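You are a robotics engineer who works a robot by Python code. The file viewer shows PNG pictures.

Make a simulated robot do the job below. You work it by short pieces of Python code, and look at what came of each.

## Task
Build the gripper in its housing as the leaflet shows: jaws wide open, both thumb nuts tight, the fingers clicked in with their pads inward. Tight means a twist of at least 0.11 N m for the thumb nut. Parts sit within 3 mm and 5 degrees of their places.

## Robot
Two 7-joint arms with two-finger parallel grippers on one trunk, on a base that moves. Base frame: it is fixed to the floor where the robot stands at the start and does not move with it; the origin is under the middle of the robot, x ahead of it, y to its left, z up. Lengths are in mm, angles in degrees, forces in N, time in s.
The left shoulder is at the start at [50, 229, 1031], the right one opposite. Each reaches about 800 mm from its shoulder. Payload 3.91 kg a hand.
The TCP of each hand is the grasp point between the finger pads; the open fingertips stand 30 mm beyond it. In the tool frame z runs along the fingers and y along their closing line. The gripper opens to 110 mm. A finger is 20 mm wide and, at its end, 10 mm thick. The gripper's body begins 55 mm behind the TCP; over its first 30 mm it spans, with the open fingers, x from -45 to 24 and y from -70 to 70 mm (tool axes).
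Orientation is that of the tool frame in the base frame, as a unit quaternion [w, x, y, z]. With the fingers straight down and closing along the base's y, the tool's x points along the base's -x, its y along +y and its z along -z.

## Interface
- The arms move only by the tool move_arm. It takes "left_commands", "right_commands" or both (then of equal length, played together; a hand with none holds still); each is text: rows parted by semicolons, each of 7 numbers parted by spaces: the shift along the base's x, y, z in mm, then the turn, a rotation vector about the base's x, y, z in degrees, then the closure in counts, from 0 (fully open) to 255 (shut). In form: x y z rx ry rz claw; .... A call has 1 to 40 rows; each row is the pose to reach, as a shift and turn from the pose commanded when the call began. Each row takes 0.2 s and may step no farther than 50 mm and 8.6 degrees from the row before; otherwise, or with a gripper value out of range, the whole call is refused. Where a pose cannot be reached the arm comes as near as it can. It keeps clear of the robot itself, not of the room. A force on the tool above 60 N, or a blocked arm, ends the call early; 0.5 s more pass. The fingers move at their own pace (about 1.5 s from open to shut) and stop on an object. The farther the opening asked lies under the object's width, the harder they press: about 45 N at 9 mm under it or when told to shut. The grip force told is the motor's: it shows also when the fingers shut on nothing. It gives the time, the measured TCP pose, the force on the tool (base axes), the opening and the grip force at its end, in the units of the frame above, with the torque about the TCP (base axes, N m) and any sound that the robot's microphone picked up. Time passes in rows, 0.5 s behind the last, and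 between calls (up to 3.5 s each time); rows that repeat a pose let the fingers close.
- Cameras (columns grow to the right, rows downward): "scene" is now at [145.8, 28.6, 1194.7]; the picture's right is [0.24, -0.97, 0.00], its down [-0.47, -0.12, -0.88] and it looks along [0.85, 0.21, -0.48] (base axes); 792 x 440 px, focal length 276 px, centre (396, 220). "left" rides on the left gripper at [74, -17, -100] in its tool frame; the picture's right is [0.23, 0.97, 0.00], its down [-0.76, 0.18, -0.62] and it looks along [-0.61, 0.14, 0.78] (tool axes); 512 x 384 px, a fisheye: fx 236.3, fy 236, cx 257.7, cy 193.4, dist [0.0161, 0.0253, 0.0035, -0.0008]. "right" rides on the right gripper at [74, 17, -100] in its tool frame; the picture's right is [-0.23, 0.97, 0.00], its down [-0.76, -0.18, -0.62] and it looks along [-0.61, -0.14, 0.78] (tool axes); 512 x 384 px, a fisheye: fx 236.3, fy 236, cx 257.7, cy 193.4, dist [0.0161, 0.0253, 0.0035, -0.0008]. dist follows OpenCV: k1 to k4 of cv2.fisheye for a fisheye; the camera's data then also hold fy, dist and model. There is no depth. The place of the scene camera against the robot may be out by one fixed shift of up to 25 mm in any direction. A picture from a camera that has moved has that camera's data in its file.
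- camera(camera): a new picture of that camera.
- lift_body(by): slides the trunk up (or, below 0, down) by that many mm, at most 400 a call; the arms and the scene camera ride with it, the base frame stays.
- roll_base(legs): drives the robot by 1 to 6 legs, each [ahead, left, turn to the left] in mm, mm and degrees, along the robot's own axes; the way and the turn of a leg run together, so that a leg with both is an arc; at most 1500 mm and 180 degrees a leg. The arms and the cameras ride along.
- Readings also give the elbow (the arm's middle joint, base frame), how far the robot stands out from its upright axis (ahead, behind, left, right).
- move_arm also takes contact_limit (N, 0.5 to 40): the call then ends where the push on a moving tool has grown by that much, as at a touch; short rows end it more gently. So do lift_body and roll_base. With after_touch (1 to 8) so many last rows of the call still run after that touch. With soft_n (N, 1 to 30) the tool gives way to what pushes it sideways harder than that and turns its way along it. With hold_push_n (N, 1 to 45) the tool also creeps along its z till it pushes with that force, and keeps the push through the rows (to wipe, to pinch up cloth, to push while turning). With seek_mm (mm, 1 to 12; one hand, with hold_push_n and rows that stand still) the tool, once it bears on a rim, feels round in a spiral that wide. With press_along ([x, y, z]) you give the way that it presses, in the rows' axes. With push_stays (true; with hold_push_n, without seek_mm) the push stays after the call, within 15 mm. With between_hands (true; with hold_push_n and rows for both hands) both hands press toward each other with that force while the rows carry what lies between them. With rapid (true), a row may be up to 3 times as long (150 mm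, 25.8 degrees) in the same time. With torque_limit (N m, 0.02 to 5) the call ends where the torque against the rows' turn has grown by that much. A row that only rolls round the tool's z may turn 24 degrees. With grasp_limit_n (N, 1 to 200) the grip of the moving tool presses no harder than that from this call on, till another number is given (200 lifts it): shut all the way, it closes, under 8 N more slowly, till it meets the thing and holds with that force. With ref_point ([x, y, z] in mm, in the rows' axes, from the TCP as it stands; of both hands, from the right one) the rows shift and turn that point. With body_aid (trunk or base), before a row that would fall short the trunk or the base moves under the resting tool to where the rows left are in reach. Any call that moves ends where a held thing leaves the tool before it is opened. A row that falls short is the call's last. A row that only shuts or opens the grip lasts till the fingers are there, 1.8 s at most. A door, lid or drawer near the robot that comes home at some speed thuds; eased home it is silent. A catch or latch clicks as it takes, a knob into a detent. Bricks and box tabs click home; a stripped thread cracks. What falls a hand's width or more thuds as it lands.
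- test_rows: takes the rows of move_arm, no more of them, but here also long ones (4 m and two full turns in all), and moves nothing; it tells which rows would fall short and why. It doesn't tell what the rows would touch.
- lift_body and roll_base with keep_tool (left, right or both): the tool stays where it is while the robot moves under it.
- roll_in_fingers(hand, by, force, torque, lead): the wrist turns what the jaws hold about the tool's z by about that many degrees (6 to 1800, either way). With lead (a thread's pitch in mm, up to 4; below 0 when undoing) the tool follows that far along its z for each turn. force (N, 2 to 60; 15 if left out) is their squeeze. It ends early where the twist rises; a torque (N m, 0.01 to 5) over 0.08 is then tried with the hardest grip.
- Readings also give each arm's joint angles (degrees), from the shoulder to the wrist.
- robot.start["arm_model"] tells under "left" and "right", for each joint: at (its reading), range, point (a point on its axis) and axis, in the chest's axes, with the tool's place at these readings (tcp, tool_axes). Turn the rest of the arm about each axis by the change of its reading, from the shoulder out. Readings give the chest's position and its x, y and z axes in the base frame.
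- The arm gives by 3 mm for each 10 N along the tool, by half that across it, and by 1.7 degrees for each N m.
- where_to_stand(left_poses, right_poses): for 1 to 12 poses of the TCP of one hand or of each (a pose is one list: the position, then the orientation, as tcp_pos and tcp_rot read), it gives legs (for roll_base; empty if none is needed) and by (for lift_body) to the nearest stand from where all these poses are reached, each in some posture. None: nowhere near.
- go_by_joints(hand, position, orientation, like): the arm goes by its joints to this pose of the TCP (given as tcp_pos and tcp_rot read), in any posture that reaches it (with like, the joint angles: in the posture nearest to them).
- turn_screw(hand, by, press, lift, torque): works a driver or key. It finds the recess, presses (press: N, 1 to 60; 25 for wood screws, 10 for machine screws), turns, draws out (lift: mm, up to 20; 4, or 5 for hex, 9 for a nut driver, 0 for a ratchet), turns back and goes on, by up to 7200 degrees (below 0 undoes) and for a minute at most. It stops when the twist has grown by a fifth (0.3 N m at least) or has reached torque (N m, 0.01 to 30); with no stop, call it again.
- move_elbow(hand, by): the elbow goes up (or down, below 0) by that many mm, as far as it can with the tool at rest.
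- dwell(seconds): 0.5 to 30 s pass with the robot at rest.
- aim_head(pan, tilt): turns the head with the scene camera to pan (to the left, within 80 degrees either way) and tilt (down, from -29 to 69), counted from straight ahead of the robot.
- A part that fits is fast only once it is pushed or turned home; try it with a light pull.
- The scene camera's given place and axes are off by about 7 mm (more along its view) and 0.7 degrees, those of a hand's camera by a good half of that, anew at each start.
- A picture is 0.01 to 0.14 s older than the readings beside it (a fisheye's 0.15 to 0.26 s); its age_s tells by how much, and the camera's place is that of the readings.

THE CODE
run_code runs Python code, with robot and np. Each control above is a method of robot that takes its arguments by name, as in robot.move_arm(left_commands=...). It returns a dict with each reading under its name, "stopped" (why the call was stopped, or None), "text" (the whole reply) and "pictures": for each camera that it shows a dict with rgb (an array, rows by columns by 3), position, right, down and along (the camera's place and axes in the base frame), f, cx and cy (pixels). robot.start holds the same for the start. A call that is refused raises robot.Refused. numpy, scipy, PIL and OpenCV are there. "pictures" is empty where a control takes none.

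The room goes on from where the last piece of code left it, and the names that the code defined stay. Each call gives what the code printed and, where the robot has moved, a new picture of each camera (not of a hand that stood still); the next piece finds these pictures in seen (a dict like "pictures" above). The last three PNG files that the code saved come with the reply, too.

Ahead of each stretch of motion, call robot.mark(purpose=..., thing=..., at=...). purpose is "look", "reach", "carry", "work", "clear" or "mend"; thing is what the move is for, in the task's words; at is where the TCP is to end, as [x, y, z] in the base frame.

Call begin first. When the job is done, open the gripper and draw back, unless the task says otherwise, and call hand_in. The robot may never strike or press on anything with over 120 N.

Request:
begin()

```text
The code runs in /workdir/runs/start0.
t: 0.0
left_tcp_pos: [298.2, 188.1, 1195.2]
left_tcp_rot: [0.001, -0.001, 1.0, -0.001]
left_wrist_force: [0.3, 0.0, 0.9]
left_moment: [0.02, 0.01, 0.0]
left_gripper_width: 110.1
left_grasp_force: 0.0
left_joint angles: [150.8, 41.9, -97.9, 97.0, -38.5, 115.2, -115.8]
left_elbow: [172.6, 419.9, 1240.5]
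right_tcp_pos: [390.9, -143.7, 1171.4]
right_tcp_rot: [-0.001, 0.0, 1.0, 0.0]
right_wrist_force: [0.2, -0.4, 1.0]
right_moment: [-0.02, -0.06, -0.01]
right_gripper_width: 110.2
right_grasp_force: 0.0
right_joint angles: [133.8, 30.7, -89.6, 83.4, -52.6, 115.2, -118.6]
right_elbow: [249.4, -371.9, 1222.9]
trunk travel left (down, up): [-251.0, 252.0]
robot x, y, heading: [0.2, -0.5, -0.2]
stands out: [437.0, 295.0, 487.0, 432.0]
chest position: [-1.3, -0.0, 1030.2]
chest axes: [[1.0, 0.0, 0.0], [0.0, 1.0, 0.0], [0.0, 0.0, 1.0]]
head pan, tilt: [13.8, 28.9]
at 0 s; pictures: scene, right, left
```

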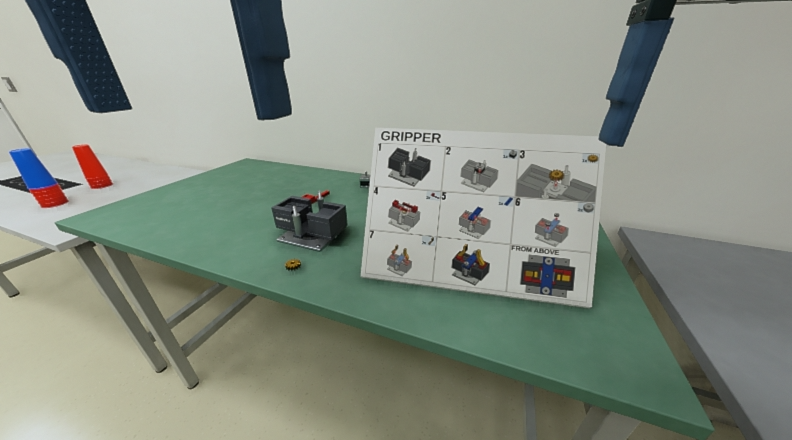

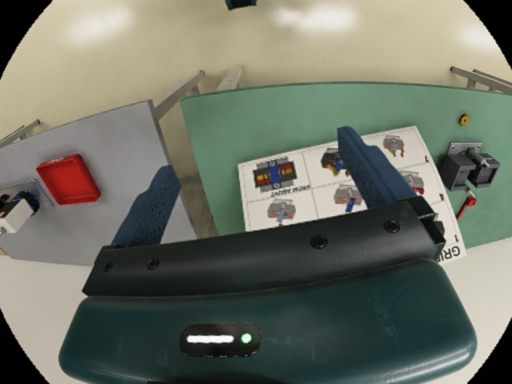

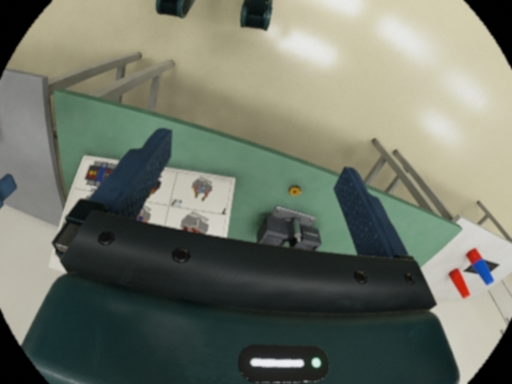

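```python
import numpy as np, cv2
from PIL import Image
S=robot.start
print(S.keys())
for k,p in S['pictures'].items():
    print(k,{a:(b if a!='rgb' else b.shape) for a,b in p.items()})
print(S['arm_model'])
def crop(p,box,name,s=4):
    im=p['rgb'] if isinstance(p,dict) else p
    x0,y0,x1,y1=box
    c=Image.fromarray(np.asarray(im).astype(np.uint8)[y0:y1,x0:x1]).resize((int((x1-x0)*s),int((y1-y0)*s)),Image.BICUBIC)
    c.save(name)
crop(S['pictures']['scene'],(350,120,610,315),'a.png',5)
crop(S['pictures']['scene'],(250,160,390,290),'b.png',7)
```

```text
dict_keys(['stopped', 'text', 't', 'left_tcp_pos', 'left_tcp_rot', 'left_wrist_force', 'left_moment', 'left_gripper_width', 'left_grasp_force', 'left_joint angles', 'left_elbow', 'right_tcp_pos', 'right_tcp_rot', 'right_wrist_force', 'right_moment', 'right_gripper_width', 'right_grasp_force', 'right_joint angles', 'right_elbow', 'trunk travel left (down, up)', 'robot x, y, heading', 'stands out', 'chest position', 'chest axes', 'head pan, tilt', 'pictures', 'arm_model'])
scene {'position': array([ 145.8,   28.6, 1194.7]), 'right': array([ 0.2384, -0.9712,  0.    ]), 'down': array([-0.47  , -0.1154, -0.8751]), 'along': array([ 0.8499,  0.2087, -0.4839]), 'f': 275.6, 'cx': 396.0, 'cy': 220.0, 'age_s': 0.035, 'rgb': (440, 792, 3)}
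right {'position': array([ 317.5, -127.6, 1273.8]), 'right': array([ 0.226 ,  0.9741, -0.001 ]), 'down': array([ 0.7619, -0.1761,  0.6234]), 'along': array([ 0.607 , -0.1417, -0.7819]), 'f': 236.3, 'cx': 257.7, 'cy': 193.4, 'fy': 236.0, 'dist': array([ 0.0161,  0.0253,  0.0035, -0.0008]), 'model': 'fisheye', 'age_s': 0.233, 'rgb': (384, 512, 3)}
left {'position': array([ 223.7,  171.1, 1296. ]), 'right': array([-0.2302,  0.9731, -0.0026]), 'down': array([0.7615, 0.1818, 0.6223]), 'along': array([ 0.606 ,  0.1412, -0.7828]), 'f': 236.3, 'cx': 257.7, 'cy': 193.4, 'fy': 236.0, 'dist': array([ 0.0161,  0.0253,  0.0035, -0.0008]), 'model': 'fisheye', 'age_s': 0.21, 'rgb': (384, 512, 3)}
{'left': {'at': [150.8, 41.87, -97.89, 97.02, -38.52, 115.16, -115.83], 'range': [[-66.0, 170.0], [-23.0, 147.0], [-147.0, 147.0], [2.0, 144.0], [-164.0, 164.0], [-115.0, 115.0], [-172.0, 172.0]], 'point': [[50.0, 164.6, 0.0], [50.0, 229.0, 0.0], [83.8, 291.1, 60.4], [171.5, 421.2, 211.7], [217.7, 354.5, 266.8], [298.2, 188.5, 353.9], [298.2, 188.4, 298.9]], 'axis': [[0.0, -1.0, 0.0], [-0.8729, 0.0, 0.4879], [-0.3633, -0.6675, -0.65], [0.8199, 0.1023, -0.5633], [-0.3947, 0.8136, -0.4269], [0.8997, 0.4365, -0.0001], [-0.0008, 0.0017, 1.0]], 'slides': [False, False, False, False, False, False, False], 'tcp': [298.3, 188.2, 163.9], 'tool_axes': [[-1.0, -0.0009, -0.0008], [-0.0009, 1.0, -0.0017], [0.0008, -0.0017, -1.0]]}, 'right': {'at': [133.81, 30.69, -89.61, 83.36, -52.6, 115.16, -118.55], 'range': [[-66.0, 170.0], [-23.0, 147.0], [-147.0, 147.0], [2.0, 144.0], [-164.0, 164.0], [-115.0, 115.0], [-172.0, 172.0]], 'point': [[50.0, -164.6, 0.0], [50.0, -229.0, 0.0], [107.7, -276.5, 55.4], [249.6, -370.0, 191.7], [302.7, -305.8, 243.5], [391.0, -143.6, 330.1], [391.0, -143.6, 275.1]], 'axis': [[0.0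, -1.0, 0.0], [0.6923, 0.0, -0.7216], [0.6205, -0.5104, 0.5953], [-0.6948, -0.0059, 0.7191], [0.4328, 0.7951, 0.4248], [-0.8783, 0.4781, -0.0001], [-0.0002, -0.0004, -1.0]], 'slides': [False, False, False, False, False, False, False], 'tcp': [390.9, -143.7, 140.1], 'tool_axes': [[-1.0, 0.0002, 0.0002], [0.0002, 1.0, -0.0004], [-0.0002, -0.0004, -1.0]]}}
at 0 s; pictures: a.png, b.png
```

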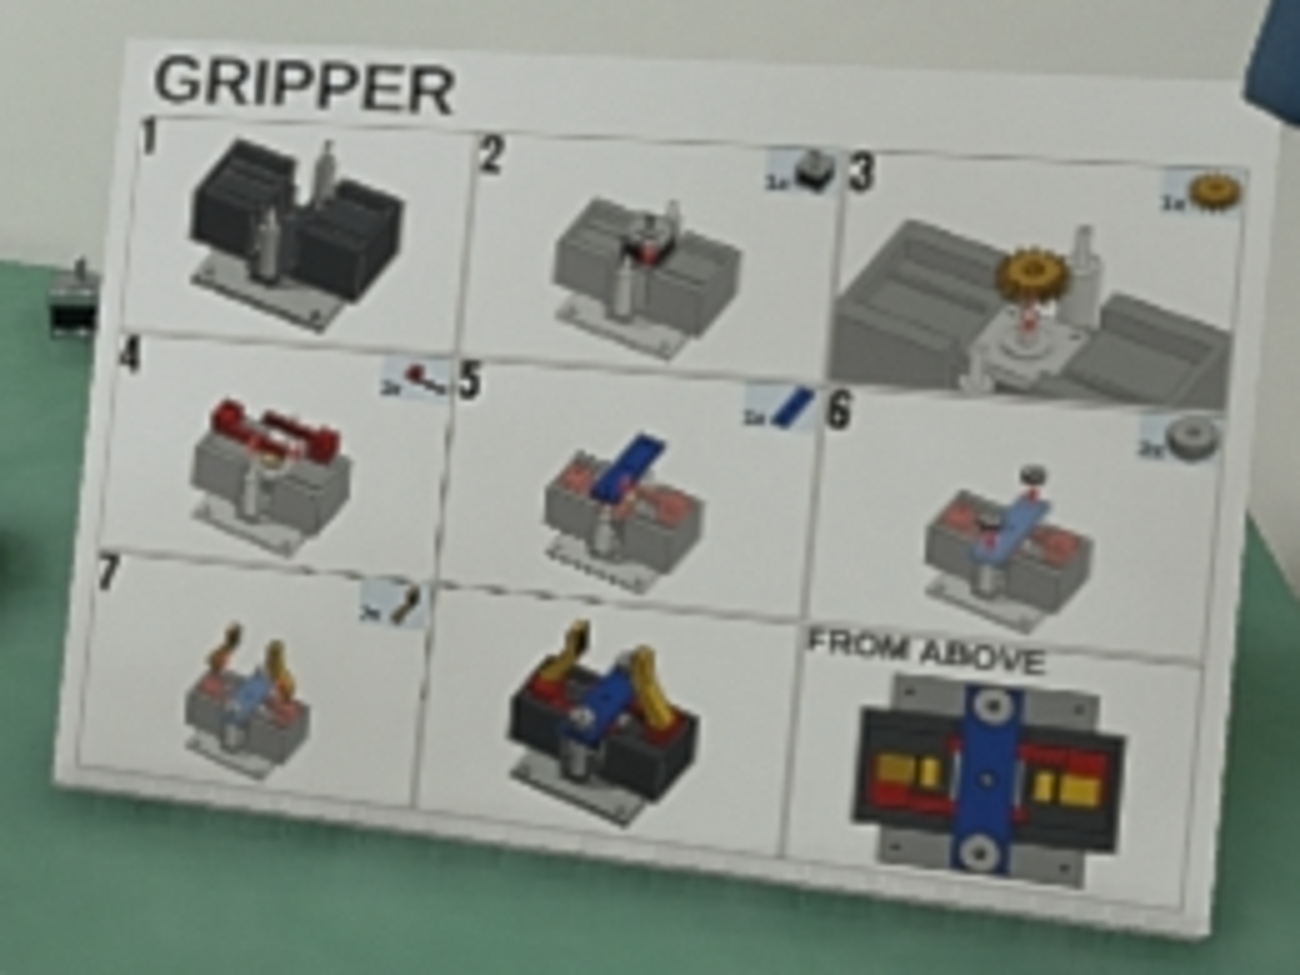

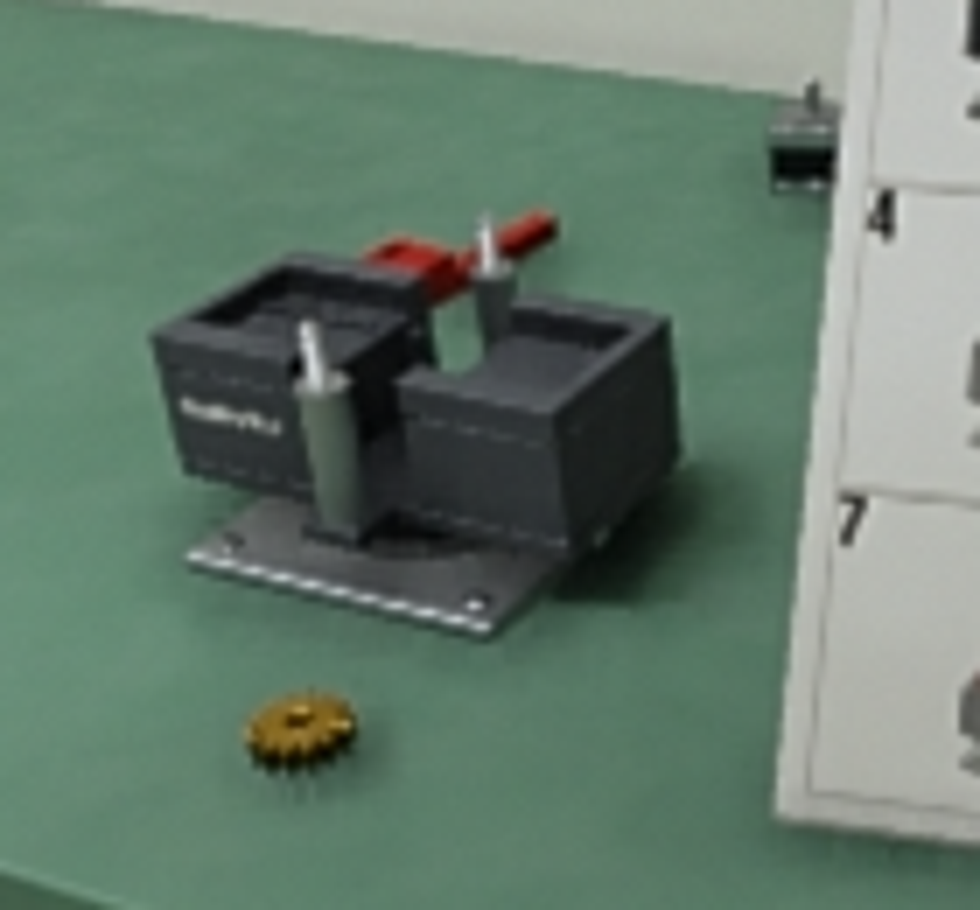

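```python
from scipy.spatial.transform import Rotation as Rot
from scipy.optimize import least_squares
def ray(p,u,v):
    if p.get('model')=='fisheye':
        x=(u-p['cx'])/p['f']; y=(v-p['cy'])/p['fy']
        td=np.hypot(x,y); k=p['dist']; t=td
        for _ in range(20):
            f=t*(1+k[0]*t**2+k[1]*t**4+k[2]*t**6+k[3]*t**8)-td
            d=1+3*k[0]*t**2+5*k[1]*t**4+7*k[2]*t**6+9*k[3]*t**8
            t-=f/d
        s=np.sin(t)/max(td,1e-9)
        c=np.array([x*s,y*s,np.cos(t)])
    else:
        c=np.array([(u-p['cx'])/p['f'],(v-p['cy'])/p['f'],1.]); c/=np.linalg.norm(c)
    return np.array(p['position'],float), c[0]*np.array(p['right'])+c[1]*np.array(p['down'])+c[2]*np.array(p['along'])
def proj(p,X):
    X=np.asarray(X,float); d=X-np.array(p['position'])
    x=d@np.array(p['right']); y=d@np.array(p['down']); z=d@np.array(p['along'])
    if p.get('model')=='fisheye':
        r=np.hypot(x,y); t=np.arctan2(r,z); k=p['dist']
        td=t*(1+k[0]*t**2+k[1]*t**4+k[2]*t**6+k[3]*t**8)
        s=td/np.maximum(r,1e-9)
        return np.stack([p['cx']+p['f']*x*s,p['cy']+p['fy']*y*s],-1)
    return np.stack([p['cx']+p['f']*x/z,p['cy']+p['f']*y/z],-1)
def onz(p,u,v,z):
    o,d=ray(p,u,v); return o+d*(z-o[2])/d[2]
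def tri(obs):
    A=np.zeros((3,3));b=np.zeros(3)
    rs=[ray(*o) for o in obs]
    for o,d in rs:
        M=np.eye(3)-np.outer(d,d);A+=M;b+=M@o
    X=np.linalg.solve(A,b)
    return X,[float(np.linalg.norm(np.cross(X-o,d))) for o,d in rs]
def ortho(p,cx,cy,z,half,res,name=None,grid=None,halfy=None):
    # top view: up = +x, right = -y
    hy=halfy or half
    xs=cx+half-(np.arange(int(2*half/res))+.5)*res; ys=cy+hy-(np.arange(int(2*hy/res))+.5)*res
    X,Y=np.meshgrid(xs,ys,indexing='ij')
    P=np.stack([X,Y,np.full_like(X,z)],-1)
    uv=proj(p,P).astype(np.float32)
    im=cv2.remap(np.asarray(p['rgb']).astype(np.uint8),uv[...,0],uv[...,1],cv2.INTER_CUBIC)
    if p.get('model')!='fisheye':
        im[((P-np.array(p['position']))@np.array(p['along']))<=0]=0
    if grid:
        im=im.copy(); ov=im.copy()
        for gx in np.arange(np.ceil((cx-half)/grid)*grid,cx+half,grid):
            r=int((cx+half-gx)/res); cv2.line(ov,(0,r),(im.shape[1],r),(255,255,0),1); cv2.putText(im,'%d'%gx,(2,r-2),0,.4,(255,0,255),1);cv2.putText(ov,'%d'%gx,(2,r-2),0,.4,(255,0,255),1)
        for gy in np.arange(np.ceil((cy-hy)/grid)*grid,cy+hy,grid):
            c=int((cy+hy-gy)/res); cv2.line(ov,(c,0),(c,im.shape[0]),(255,255,0),1); cv2.putText(im,'%d'%gy,(c+2,12),0,.4,(255,0,255),1);cv2.putText(ov,'%d'%gy,(c+2,12),0,.4,(255,0,255),1)
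        im=cv2.addWeighted(im,.7,ov,.3,0)
    if name: Image.fromarray(im).save(name)
    return im
P0=S['pictures']
print(tri([(P0['scene'],293,264),(P0['left'],294.5,190),(P0['right'],464.5,119.5)]))
crop(P0['right'],(400,80,512,270),'a.png',6)
crop(P0['left'],(220,160,350,270),'b.png',7)
crop(P0['right'],(230,110,480,270),'c.png',5)
```

```text
(array([555.15120991, 348.80353679, 822.7739322 ]), [8.514213645349576, 4.38040439400908, 4.750329059319511])
at 0 s; pictures: a.png, b.png, c.png
```

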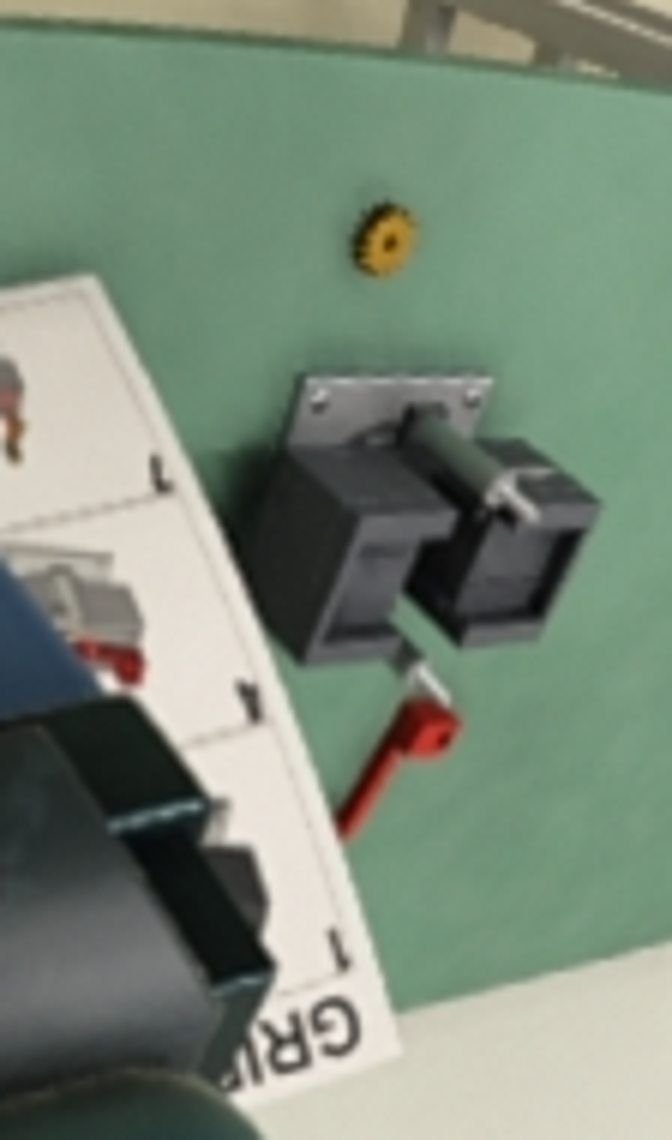

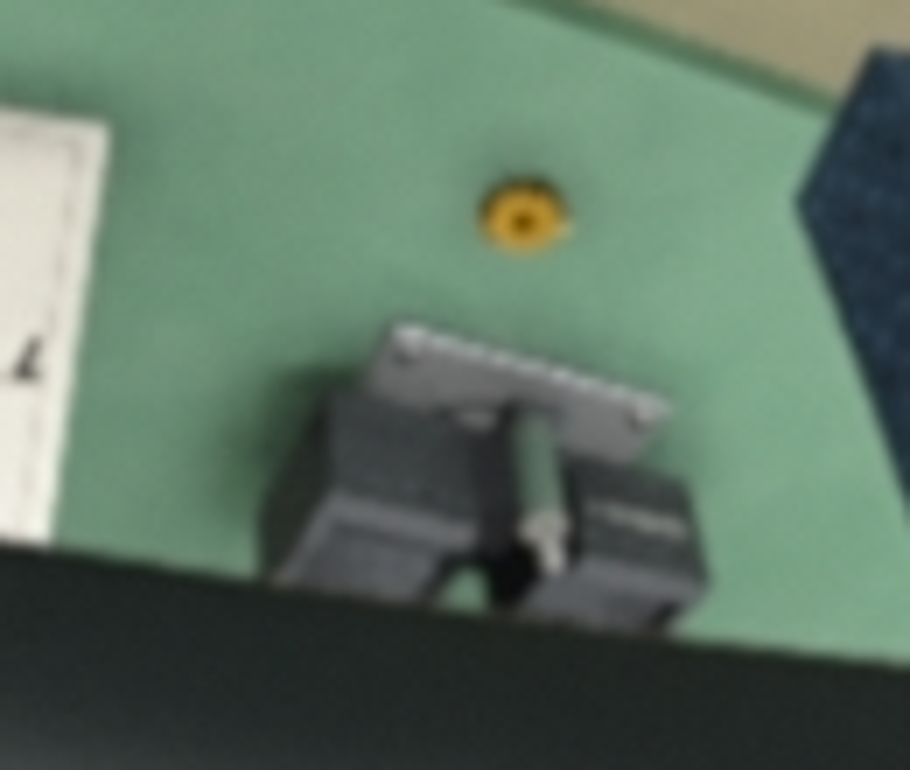

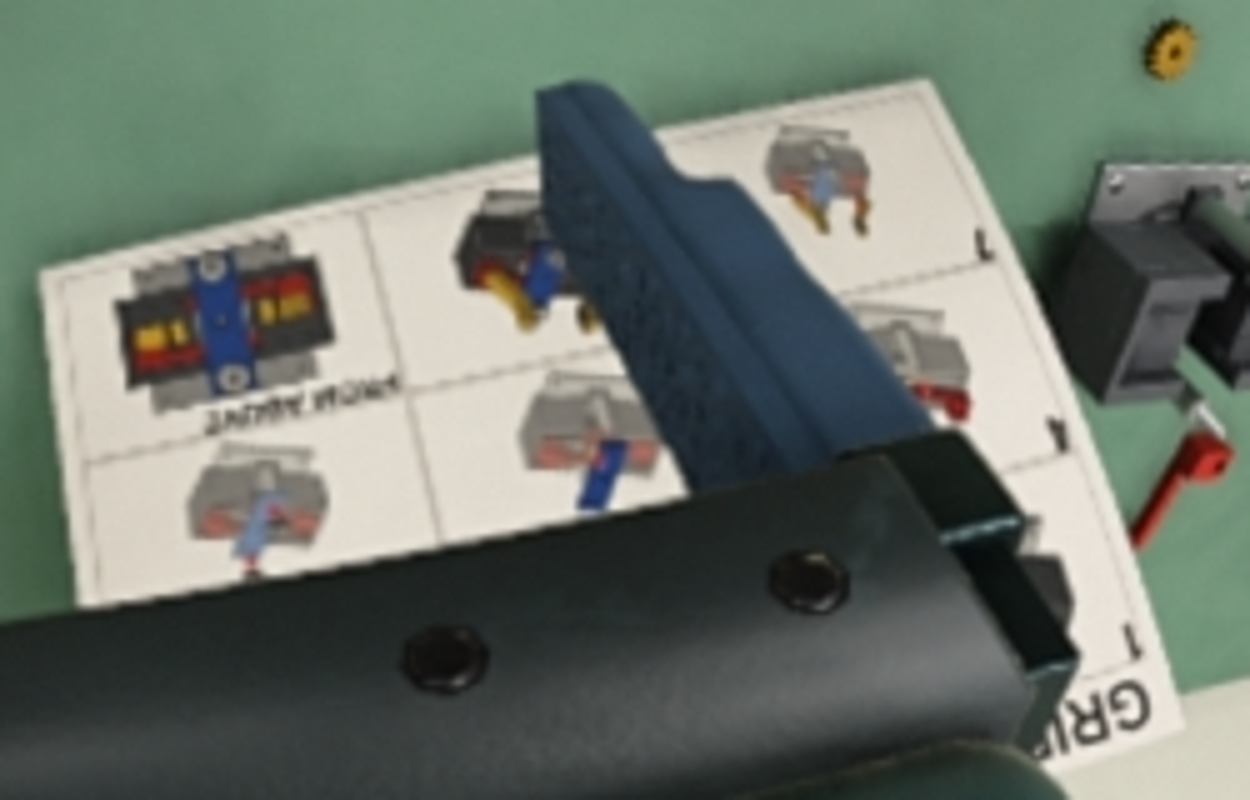

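```python
sc,L,R_=P0['scene'],P0['left'],P0['right']
print('leaf BL',tri([(sc,361,277),(L,235,177.5),(R_,415.7,126)]))
print('leaf BR',tri([(sc,592,307),(L,83,155),(R_,238,164)]))
print('leaf TL',tri([(sc,375.5,127.5),(R_,466.7,255.5)]))
print('table corner R',tri([(sc,712,431),(L,55,92),(R_,182,99)]))
print('table corner L',tri([(sc,55,222),(L,462,229)]))
for uv in [(712,431),(55,222),(247,158),(293,264),(362,186),(601,224)]:
    print(uv,onz(sc,*uv,815))
ortho(sc,800,300,815,600,1.5,'a.png',100,halfy=900)
```

```text
leaf BL (array([557.79494998, 195.90819487, 817.22643899]), [7.809351200284752, 4.532513163201804, 3.5864891881746783])
leaf BR (array([ 574.938569  , -231.70077792,  820.4176438 ]), [4.52767116577159, 3.5899085354143563, 2.604776248410165])
leaf TL (array([ 720.97220048,  212.14571478, 1080.43477024]), [4.353122659443688, 4.352557822840269])
table corner R (array([ 404.40769974, -307.85692602,  805.42779878]), [1.1827448457510146, 1.2093238174776675, 0.23059713204936924])
table corner L (array([ 565.69046423, 1077.86496699,  828.32852513]), [8.700817719112305, 8.700002397758883])
(712, 431) [ 397.01205759 -298.23236873  815.        ]
(55, 222) [ 572.95089371 1120.28282916  815.        ]
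(247, 158) [1239.44983708 1033.59891291  815.        ]
(293, 264) [563.34468174 365.4546064  815.        ]
(362, 186) [1033.05474385  374.77759698  815.        ]
(601, 224) [ 926.00160759 -365.4615642   815.        ]
at 0 s; pictures: a.png
```

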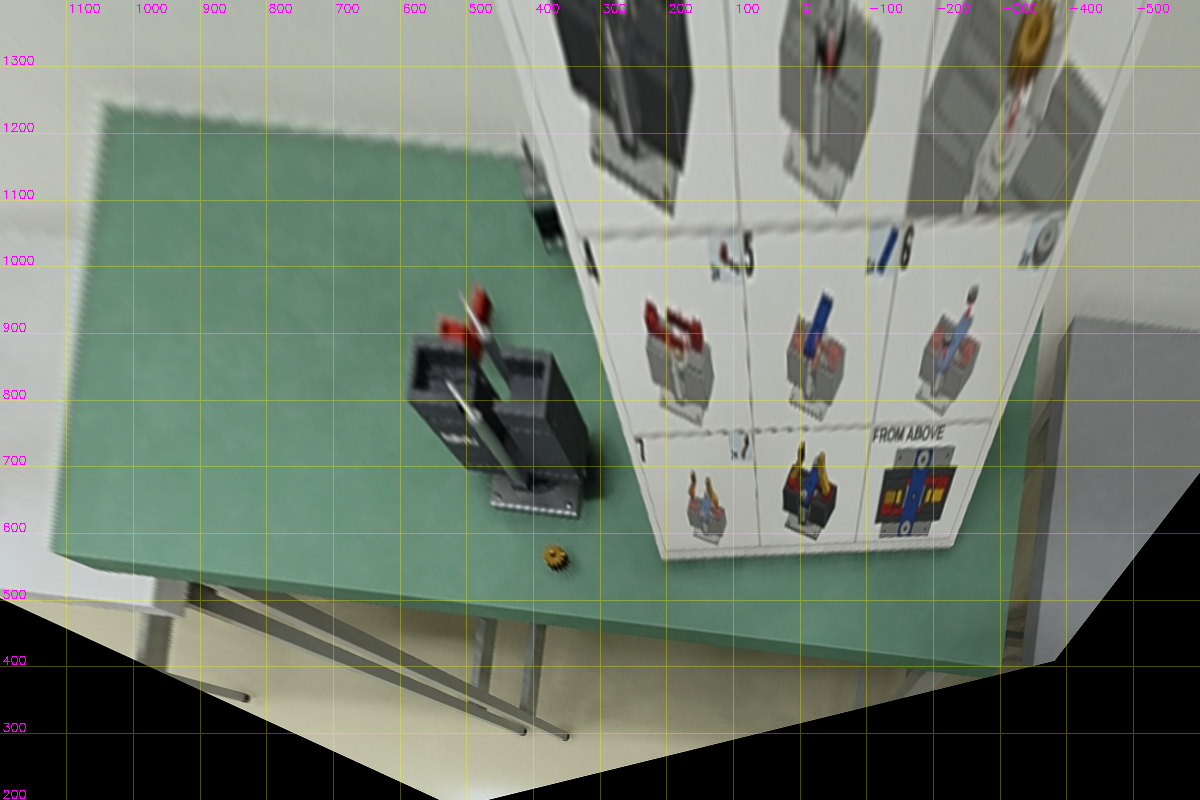

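```python
print(onz(L,255,25,30),onz(L,175,14,30),onz(R_,240,7,30))
def show(r,keys=None):
    print(r['text'])
robot.mark(purpose='reach',thing='housing and parts on the table',at=[480,580,1345])
r=robot.lift_body(by=150)
r=robot.roll_base(legs=[[130,440,-7]])
r=robot.aim_head(pan=-15,tilt=45)
show(r)
```

```text
[188.27972081 145.79915248  30.        ] [ 196.59057677 -258.0626755    30.        ] [ 173.36635675 -180.77449931   30.        ]
t: 8.1
left_tcp_pos: [473.5, 576.3, 1344.9]
left_tcp_rot: [0.0, 0.058, 0.998, -0.001]
left_wrist_force: [0.3, -0.3, 0.1]
left_moment: [0.0, 0.0, 0.02]
left_gripper_width: 110.1
left_grasp_force: 0.0
left_joint angles: [150.7, 42.0, -97.9, 97.2, -38.6, 115.1, -115.8]
left_elbow: [377.7, 822.6, 1393.3]
right_tcp_pos: [527.8, 235.4, 1322.0]
right_tcp_rot: [0.0, 0.059, 0.998, 0.0]
right_wrist_force: [-0.1, -0.1, -0.4]
right_moment: [0.0, 0.0, 0.01]
right_gripper_width: 110.2
right_grasp_force: 0.0
right_joint angles: [133.7, 30.8, -89.5, 83.5, -52.7, 115.1, -118.5]
right_elbow: [360.2, 26.2, 1372.3]
trunk travel left (down, up): [-402.0, 101.0]
robot x, y, heading: [154.1, 420.9, -6.9]
stands out: [437.0, 295.0, 487.0, 433.0]
chest position: [156.5, 422.2, 1182.1]
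chest axes: [[0.9931, -0.1172, 0.0], [0.1172, 0.9931, 0.0], [0.0, 0.0, 1.0]]
head pan, tilt: [-15.0, 45.0]
at 8 s; pictures: scene, right, left
```

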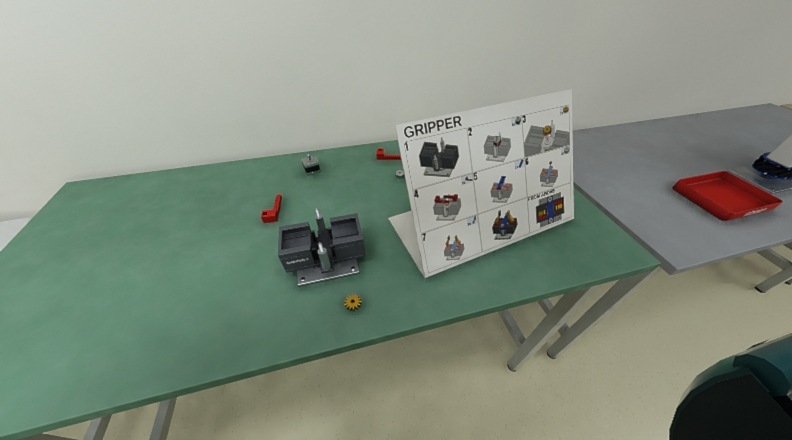

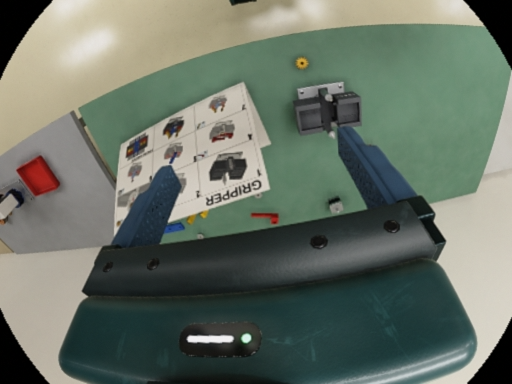

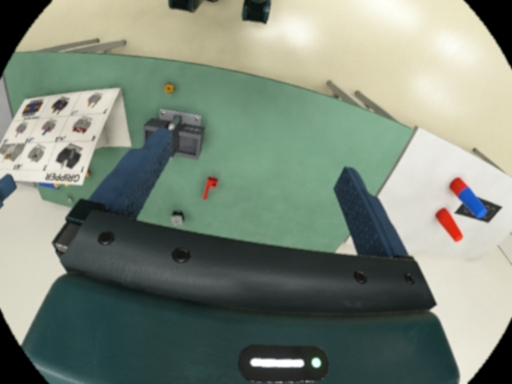

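```python
P1=dict(seen)
sc,L,R_=P1['scene'],P1['left'],P1['right']
for k,p in P1.items(): print(k,p['position'],p['along'])
print(tri([(sc,352.7,301.5),(L,169.5,88.5),(R_,302,63)]))
print(tri([(P0['left'],294.8,191.3),(P0['right'],464.8,120.2),(L,169.5,88.5),(R_,302,63)]))
ortho(R_,850,200,815,400,.8,'a.png',100,halfy=550)
ortho(sc,850,200,815,400,.8,'b.png',100,halfy=550)
crop(R_,(270,40,380,150),'c.png',8)
```

```text
scene [ 282.1  381.9 1314. ] [ 0.6568 -0.2619 -0.7071]
right [ 456.5  260.9 1424. ] [ 0.5868 -0.2123 -0.7814]
left [ 398.   568.5 1444.9] [ 0.6189  0.0686 -0.7826]
(array([561.30564227, 347.94019944, 817.62045413]), [13.38523823123058, 4.537207869063476, 9.970906870174536])
(array([558.75924283, 343.43646717, 822.79880147]), [3.7913605949343814, 1.9321149520439513, 3.2517945191001445, 6.534887434495198])
at 8 s; pictures: a.png, b.png, c.png
```

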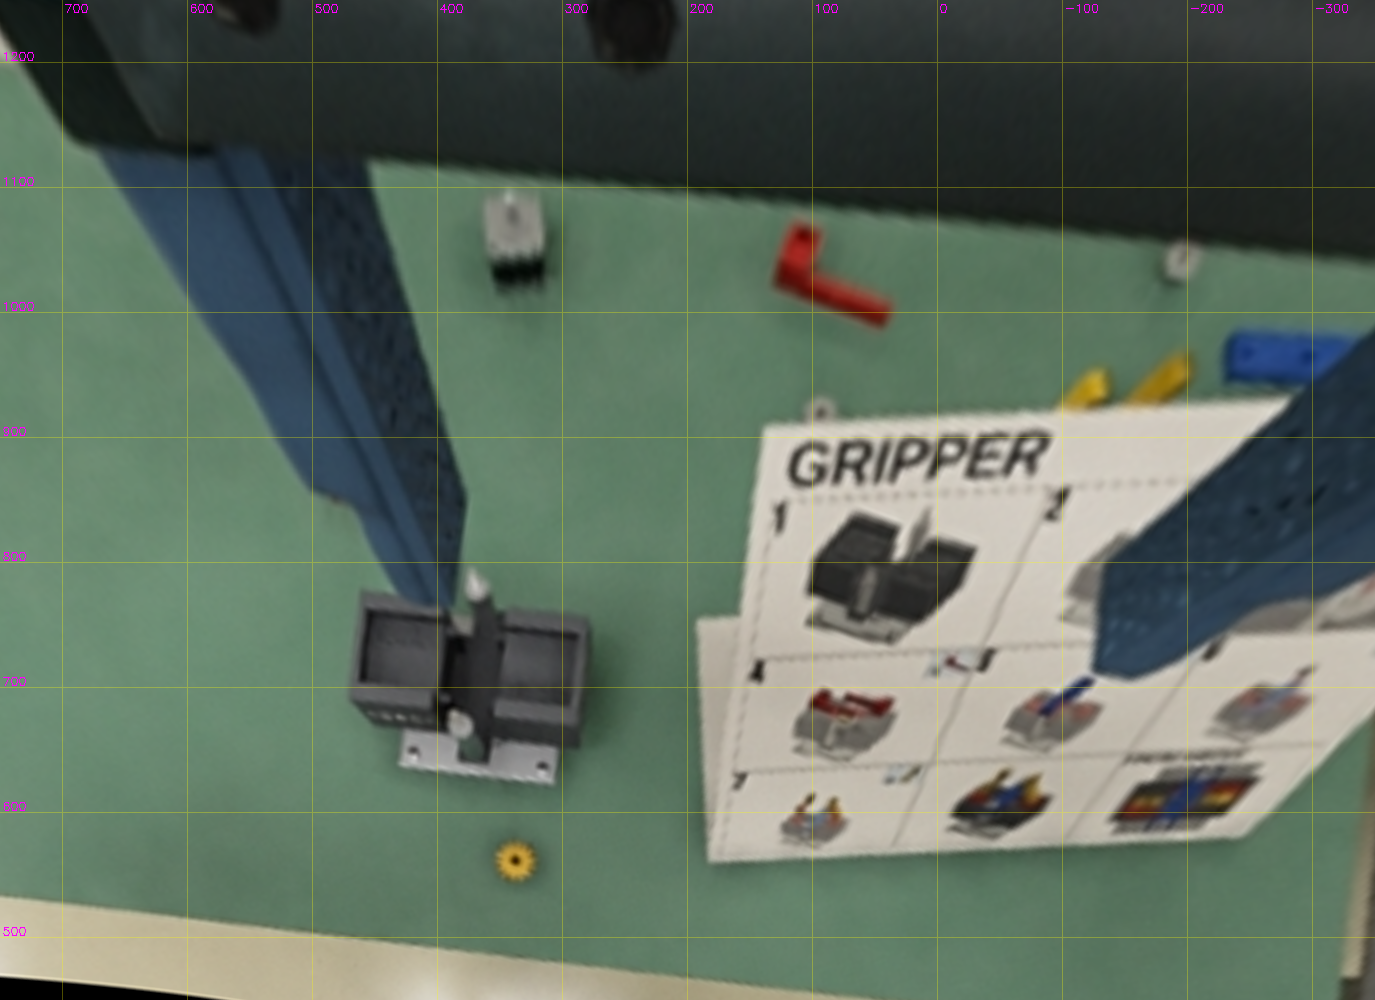

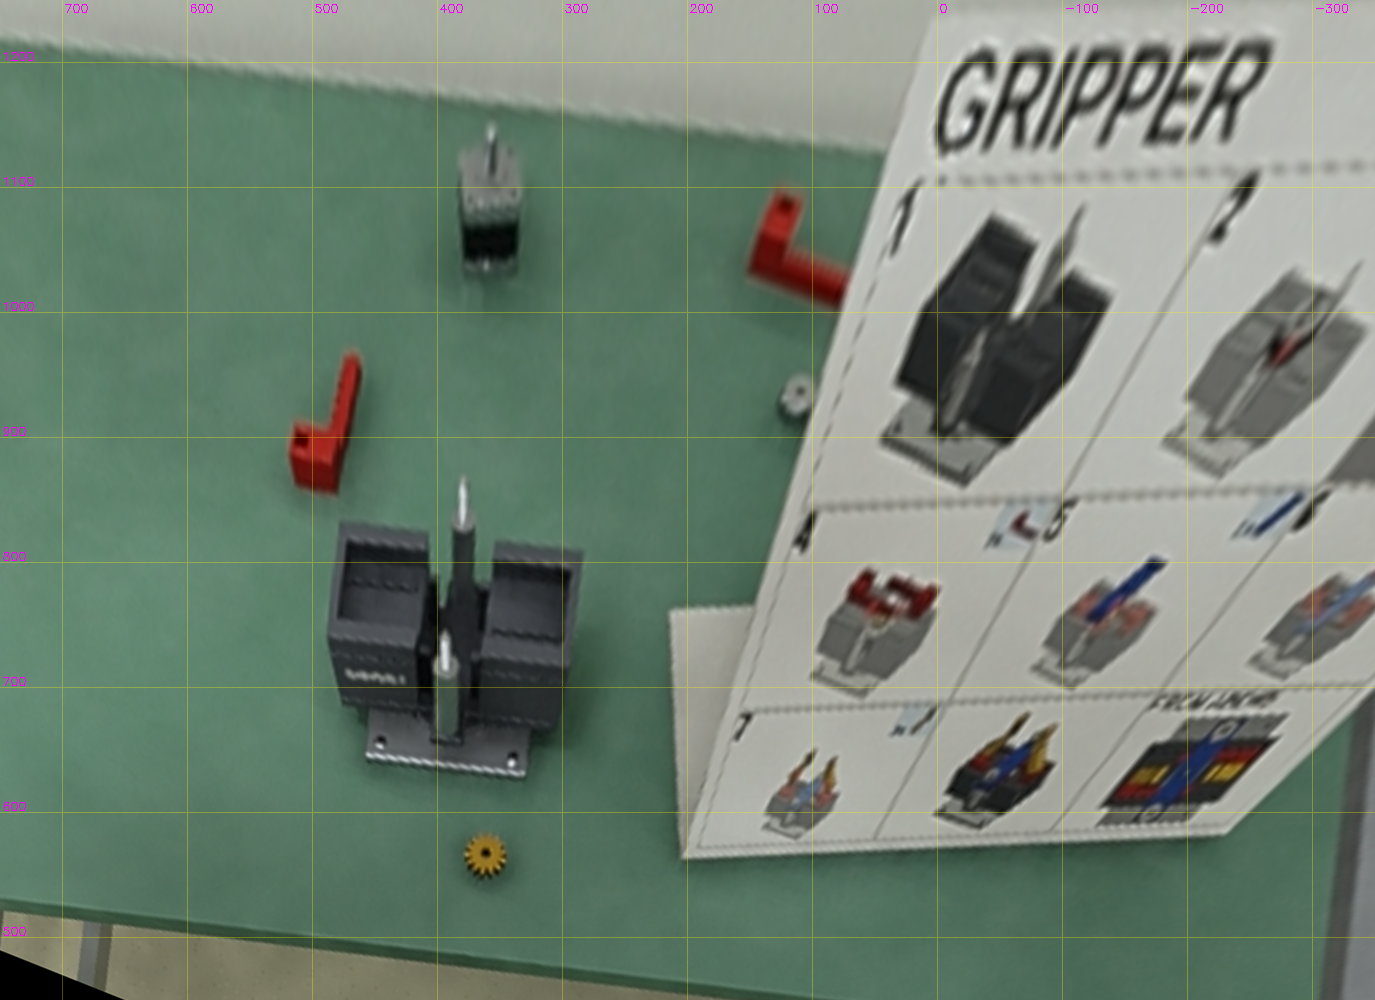

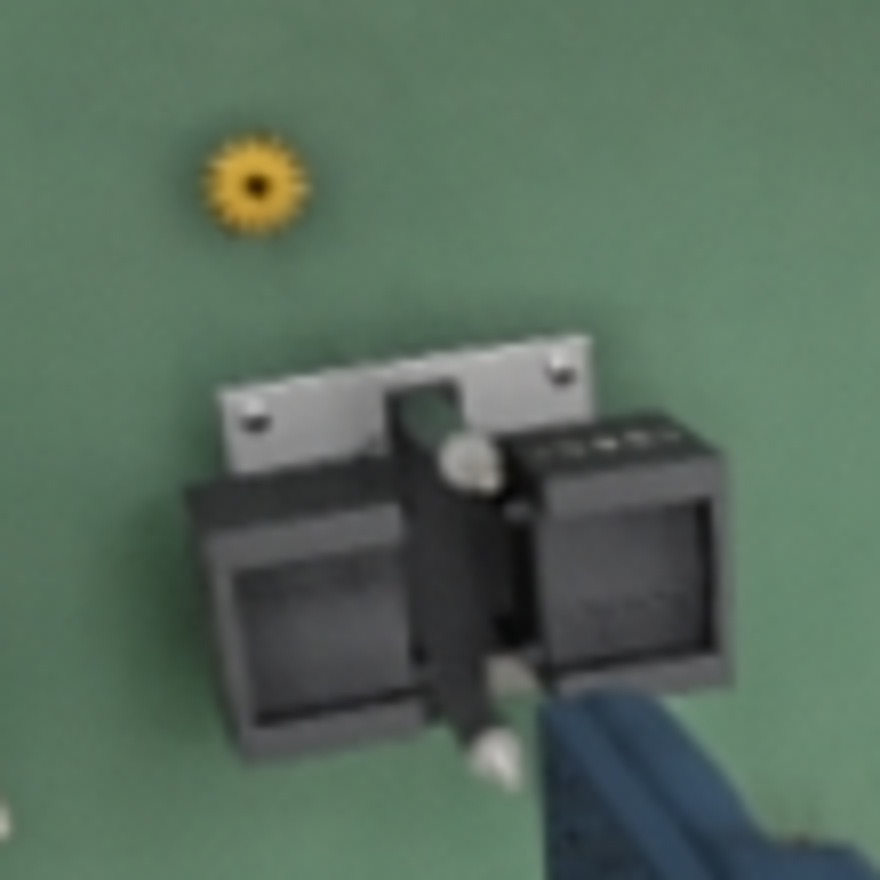

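```python
def R_of(q): return Rot.from_quat([q[1],q[2],q[3],q[0]])
def q_of(R): 
    q=R.as_quat(); return [float(q[3]),float(q[0]),float(q[1]),float(q[2])]
DOWN=R_of([0,0,1,0])
def Rz(a): return Rot.from_euler('z',a,degrees=True)
def Ry(a): return Rot.from_euler('y',a,degrees=True)
def Rx(a): return Rot.from_euler('x',a,degrees=True)
def ori(yaw,tilt=0): return Rz(yaw)*Ry(-tilt)*DOWN
def pose(p,R): return [float(x) for x in p]+q_of(R)
for name,ps in dict(motor=[pose([1045,345,860],ori(90))],motor0=[pose([1045,345,860],ori(0))],mh=[pose([1045,345,860],ori(0)),pose([690,365,880],ori(83))],nut2=[pose([1035,-190,848],ori(0))],bar=[pose([960,-290,848],ori(90))],rackB=[pose([1035,120,848],ori(0))]).items():
    try:
        r=robot.where_to_stand(right_poses=ps); print(name,r['text'])
    except Exception as e: print(name,e)
crop(sc,(290,145,330,185),'a.png',16)
```

```text
motor legs: [[150.0, 0.0, 0.0], [0.0, 0.0, 90.0]]
by: -100.0
motor0 legs: [[150.0, 0.0, 0.0], [0.0, 0.0, 90.0]]
by: -100.0
mh legs: [[150.0, 75.0, 0.0], [0.0, 0.0, 90.0]]
by: 0.0
nut2 legs: None
by: None
bar legs: None
by: None
rackB legs: [[150.0, -225.0, 0.0], [0.0, 0.0, 90.0]]
by: -100.0
at 8 s; pictures: scene, a.png
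```

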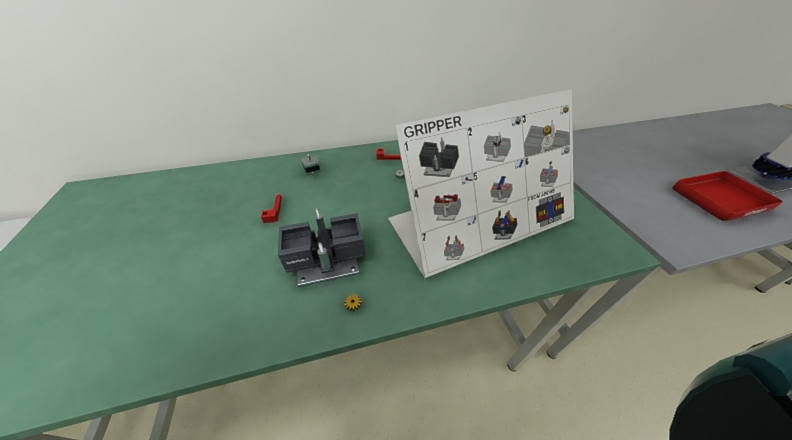

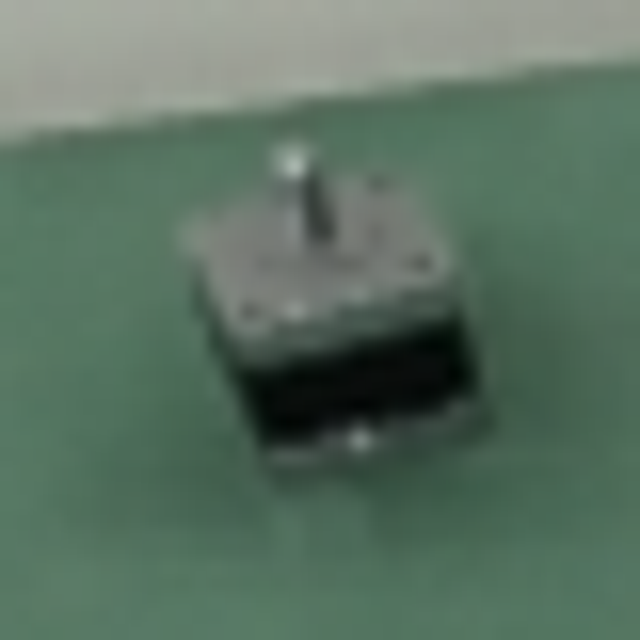

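```python
robot.mark(purpose='look',thing='table edge and own base',at=[528,235,1322])
r=robot.aim_head(pan=-15,tilt=69)
p=robot.camera(camera='scene')['pictures']['scene']
print(p['position'],p['along'])
Pdown=p
```

```text
[ 247.8  395.6 1277.6] [ 0.3355 -0.1338 -0.9325]
at 9 s; pictures: scene
```

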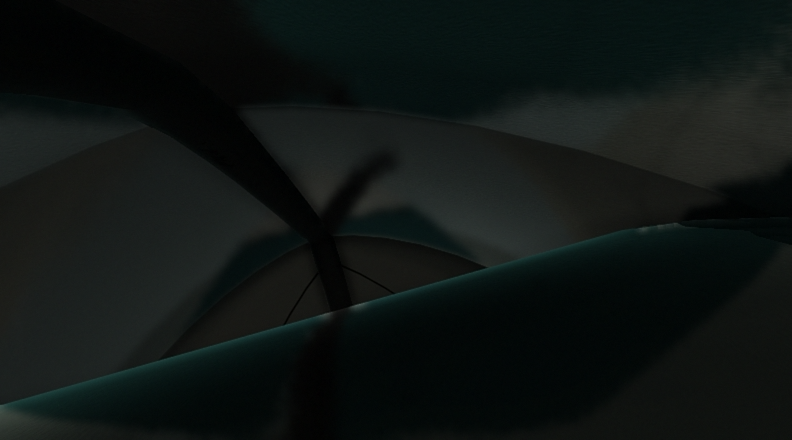

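```python
r=robot.aim_head(pan=-15,tilt=45); last=r
AM=S['arm_model']
def fk(hand,q):
    m=AM[hand]; T=np.eye(4); pts=[]
    for i in range(7):
        a=np.array(m['axis'][i]); a=a/np.linalg.norm(a); p=np.array(m['point'][i])
        pts.append(T[:3,:3]@p+T[:3,3])
        Rm=Rot.from_rotvec(a*np.radians(q[i]-m['at'][i])).as_matrix()
        E=np.eye(4);E[:3,:3]=Rm;E[:3,3]=p-Rm@p; T=T@E
    tcp=T[:3,:3]@np.array(m['tcp'])+T[:3,3]
    Rt=T[:3,:3]@np.array(m['tool_axes']).T
    return tcp,Rt,np.array(pts)
def ik(hand,chest,head,p,R,q0,w=0.02):
    C=Rz(head).as_matrix(); pl=C.T@(np.array(p,float)-np.array(chest)); Rl=C.T@R.as_matrix()
    rg=np.array(AM[hand]['range'])
    def f(q):
        t,Rt,_=fk(hand,q)
        return np.r_[t-pl,Rot.from_matrix(Rt@Rl.T).as_rotvec()*300,w*(q-q0)]
    q0=np.clip(np.array(q0,float),rg[:,0]+.5,rg[:,1]-.5)
    s=least_squares(f,q0,bounds=(rg[:,0],rg[:,1]))
    pts=fk(hand,s.x)[2]@C.T+np.array(chest)
    return s.x,np.linalg.norm(s.fun[:6]),pts
np.set_printoptions(precision=2,suppress=True,linewidth=150)
print(fk('right',[0,0,0,0,0,0,0]))
for x in [900,950,1000,1080,1110,1140,1170]:
    r=robot.where_to_stand(right_poses=[pose([x,345,860],ori(0))]); print(x,r['legs'],r['by'])
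for x in [850,900,950,1000]:
    r=robot.where_to_stand(right_poses=[pose([x,300,860],ori(0))],left_poses=[pose([x+40,650,860],ori(0))]); print('both',x,r['legs'],r['by'])
```

```text
(array([  50.02, -229.11, -799.96]), array([[-1.,  0.,  0.],
       [ 0.,  1., -0.],
       [-0., -0., -1.]]), array([[  50.  , -164.6 ,    0.  ],
       [  50.  , -229.  ,    0.  ],
       [  50.04, -229.02,  -93.03],
       [  70.07, -229.01, -309.95],
       [  50.03, -228.99, -405.99],
       [  50.09, -229.01, -609.96],
       [  50.08, -229.03, -664.96]]))
900 [[150.0, 150.0, 0.0], [0.0, 0.0, 15.0]] -100.0
950 [[75.0, 75.0, 0.0], [0.0, 0.0, 60.0]] -100.0
1000 [[150.0, 0.0, 0.0], [0.0, 0.0, 90.0]] 0.0
1080 [[150.0, 0.0, 0.0], [0.0, 0.0, 90.0]] -100.0
1110 [[150.0, 0.0, 0.0], [0.0, 0.0, 90.0]] -100.0
1140 None None
1170 None None
both 850 [[150.0, 150.0, 0.0]] -100.0
both 900 [[150.0, 150.0, 0.0]] -100.0
both 950 None None
both 1000 None None
at 11 s; pictures: scene
```

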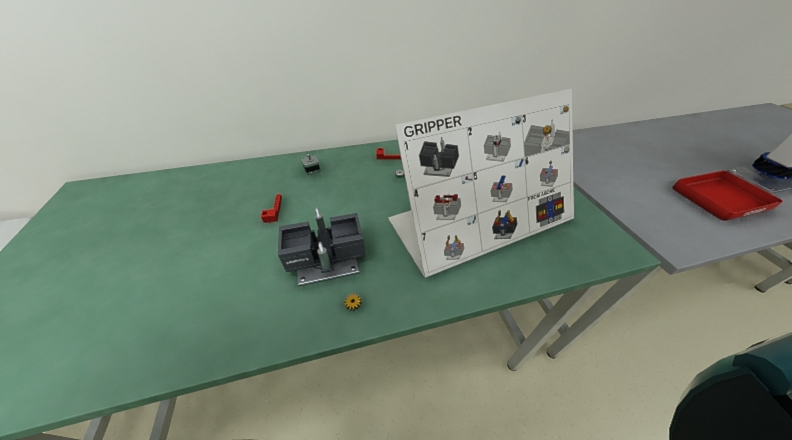

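```python
def leg_to(r,x,y,h):
    x0,y0,h0=r['robot x, y, heading']; th=h-h0
    d=Rz(-(h0+th/2)).apply([x-x0,y-y0,0])/np.sinc(np.radians(th/2)/np.pi)
    return [float(d[0]),float(d[1]),float(th)]
lg=leg_to(last,280,222,70); print(lg)
robot.mark(purpose='reach',thing='motor',at=[550,540,1415])
r=robot.lift_body(by=92)
r=robot.roll_base(legs=[lg]); print(r['stopped'])
r=robot.aim_head(pan=-55,tilt=45); last=r
show(r)
```

```text
[3.471810965207286, -254.01681283744654, 76.9]
None
t: 17.6
left_tcp_pos: [203.3, 573.1, 1437.7]
left_tcp_rot: [0.0, -0.578, 0.816, -0.001]
left_wrist_force: [-0.3, 0.5, -0.7]
left_moment: [0.01, -0.01, -0.02]
left_gripper_width: 110.1
left_grasp_force: 0.1
left_joint angles: [150.8, 41.9, -98.0, 97.0, -38.5, 115.2, -115.9]
left_elbow: [-60.3, 531.5, 1482.8]
right_tcp_pos: [547.0, 550.5, 1414.7]
right_tcp_rot: [0.001, -0.577, 0.817, 0.0]
right_wrist_force: [-0.4, 0.2, 0.0]
right_moment: [0.02, 0.03, 0.04]
right_gripper_width: 110.2
right_grasp_force: 0.1
right_joint angles: [133.8, 30.7, -89.6, 83.4, -52.6, 115.1, -118.6]
right_elbow: [712.6, 339.8, 1464.7]
trunk travel left (down, up): [-493.0, 10.0]
robot x, y, heading: [279.1, 229.1, 70.3]
stands out: [437.0, 295.0, 487.0, 432.0]
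chest position: [281.2, 229.4, 1271.6]
chest axes: [[0.3334, 0.9428, 0.0], [-0.9428, 0.3334, 0.0], [0.0, 0.0, 1.0]]
head pan, tilt: [-54.9, 45.1]
at 18 s; pictures: scene, right, left
```

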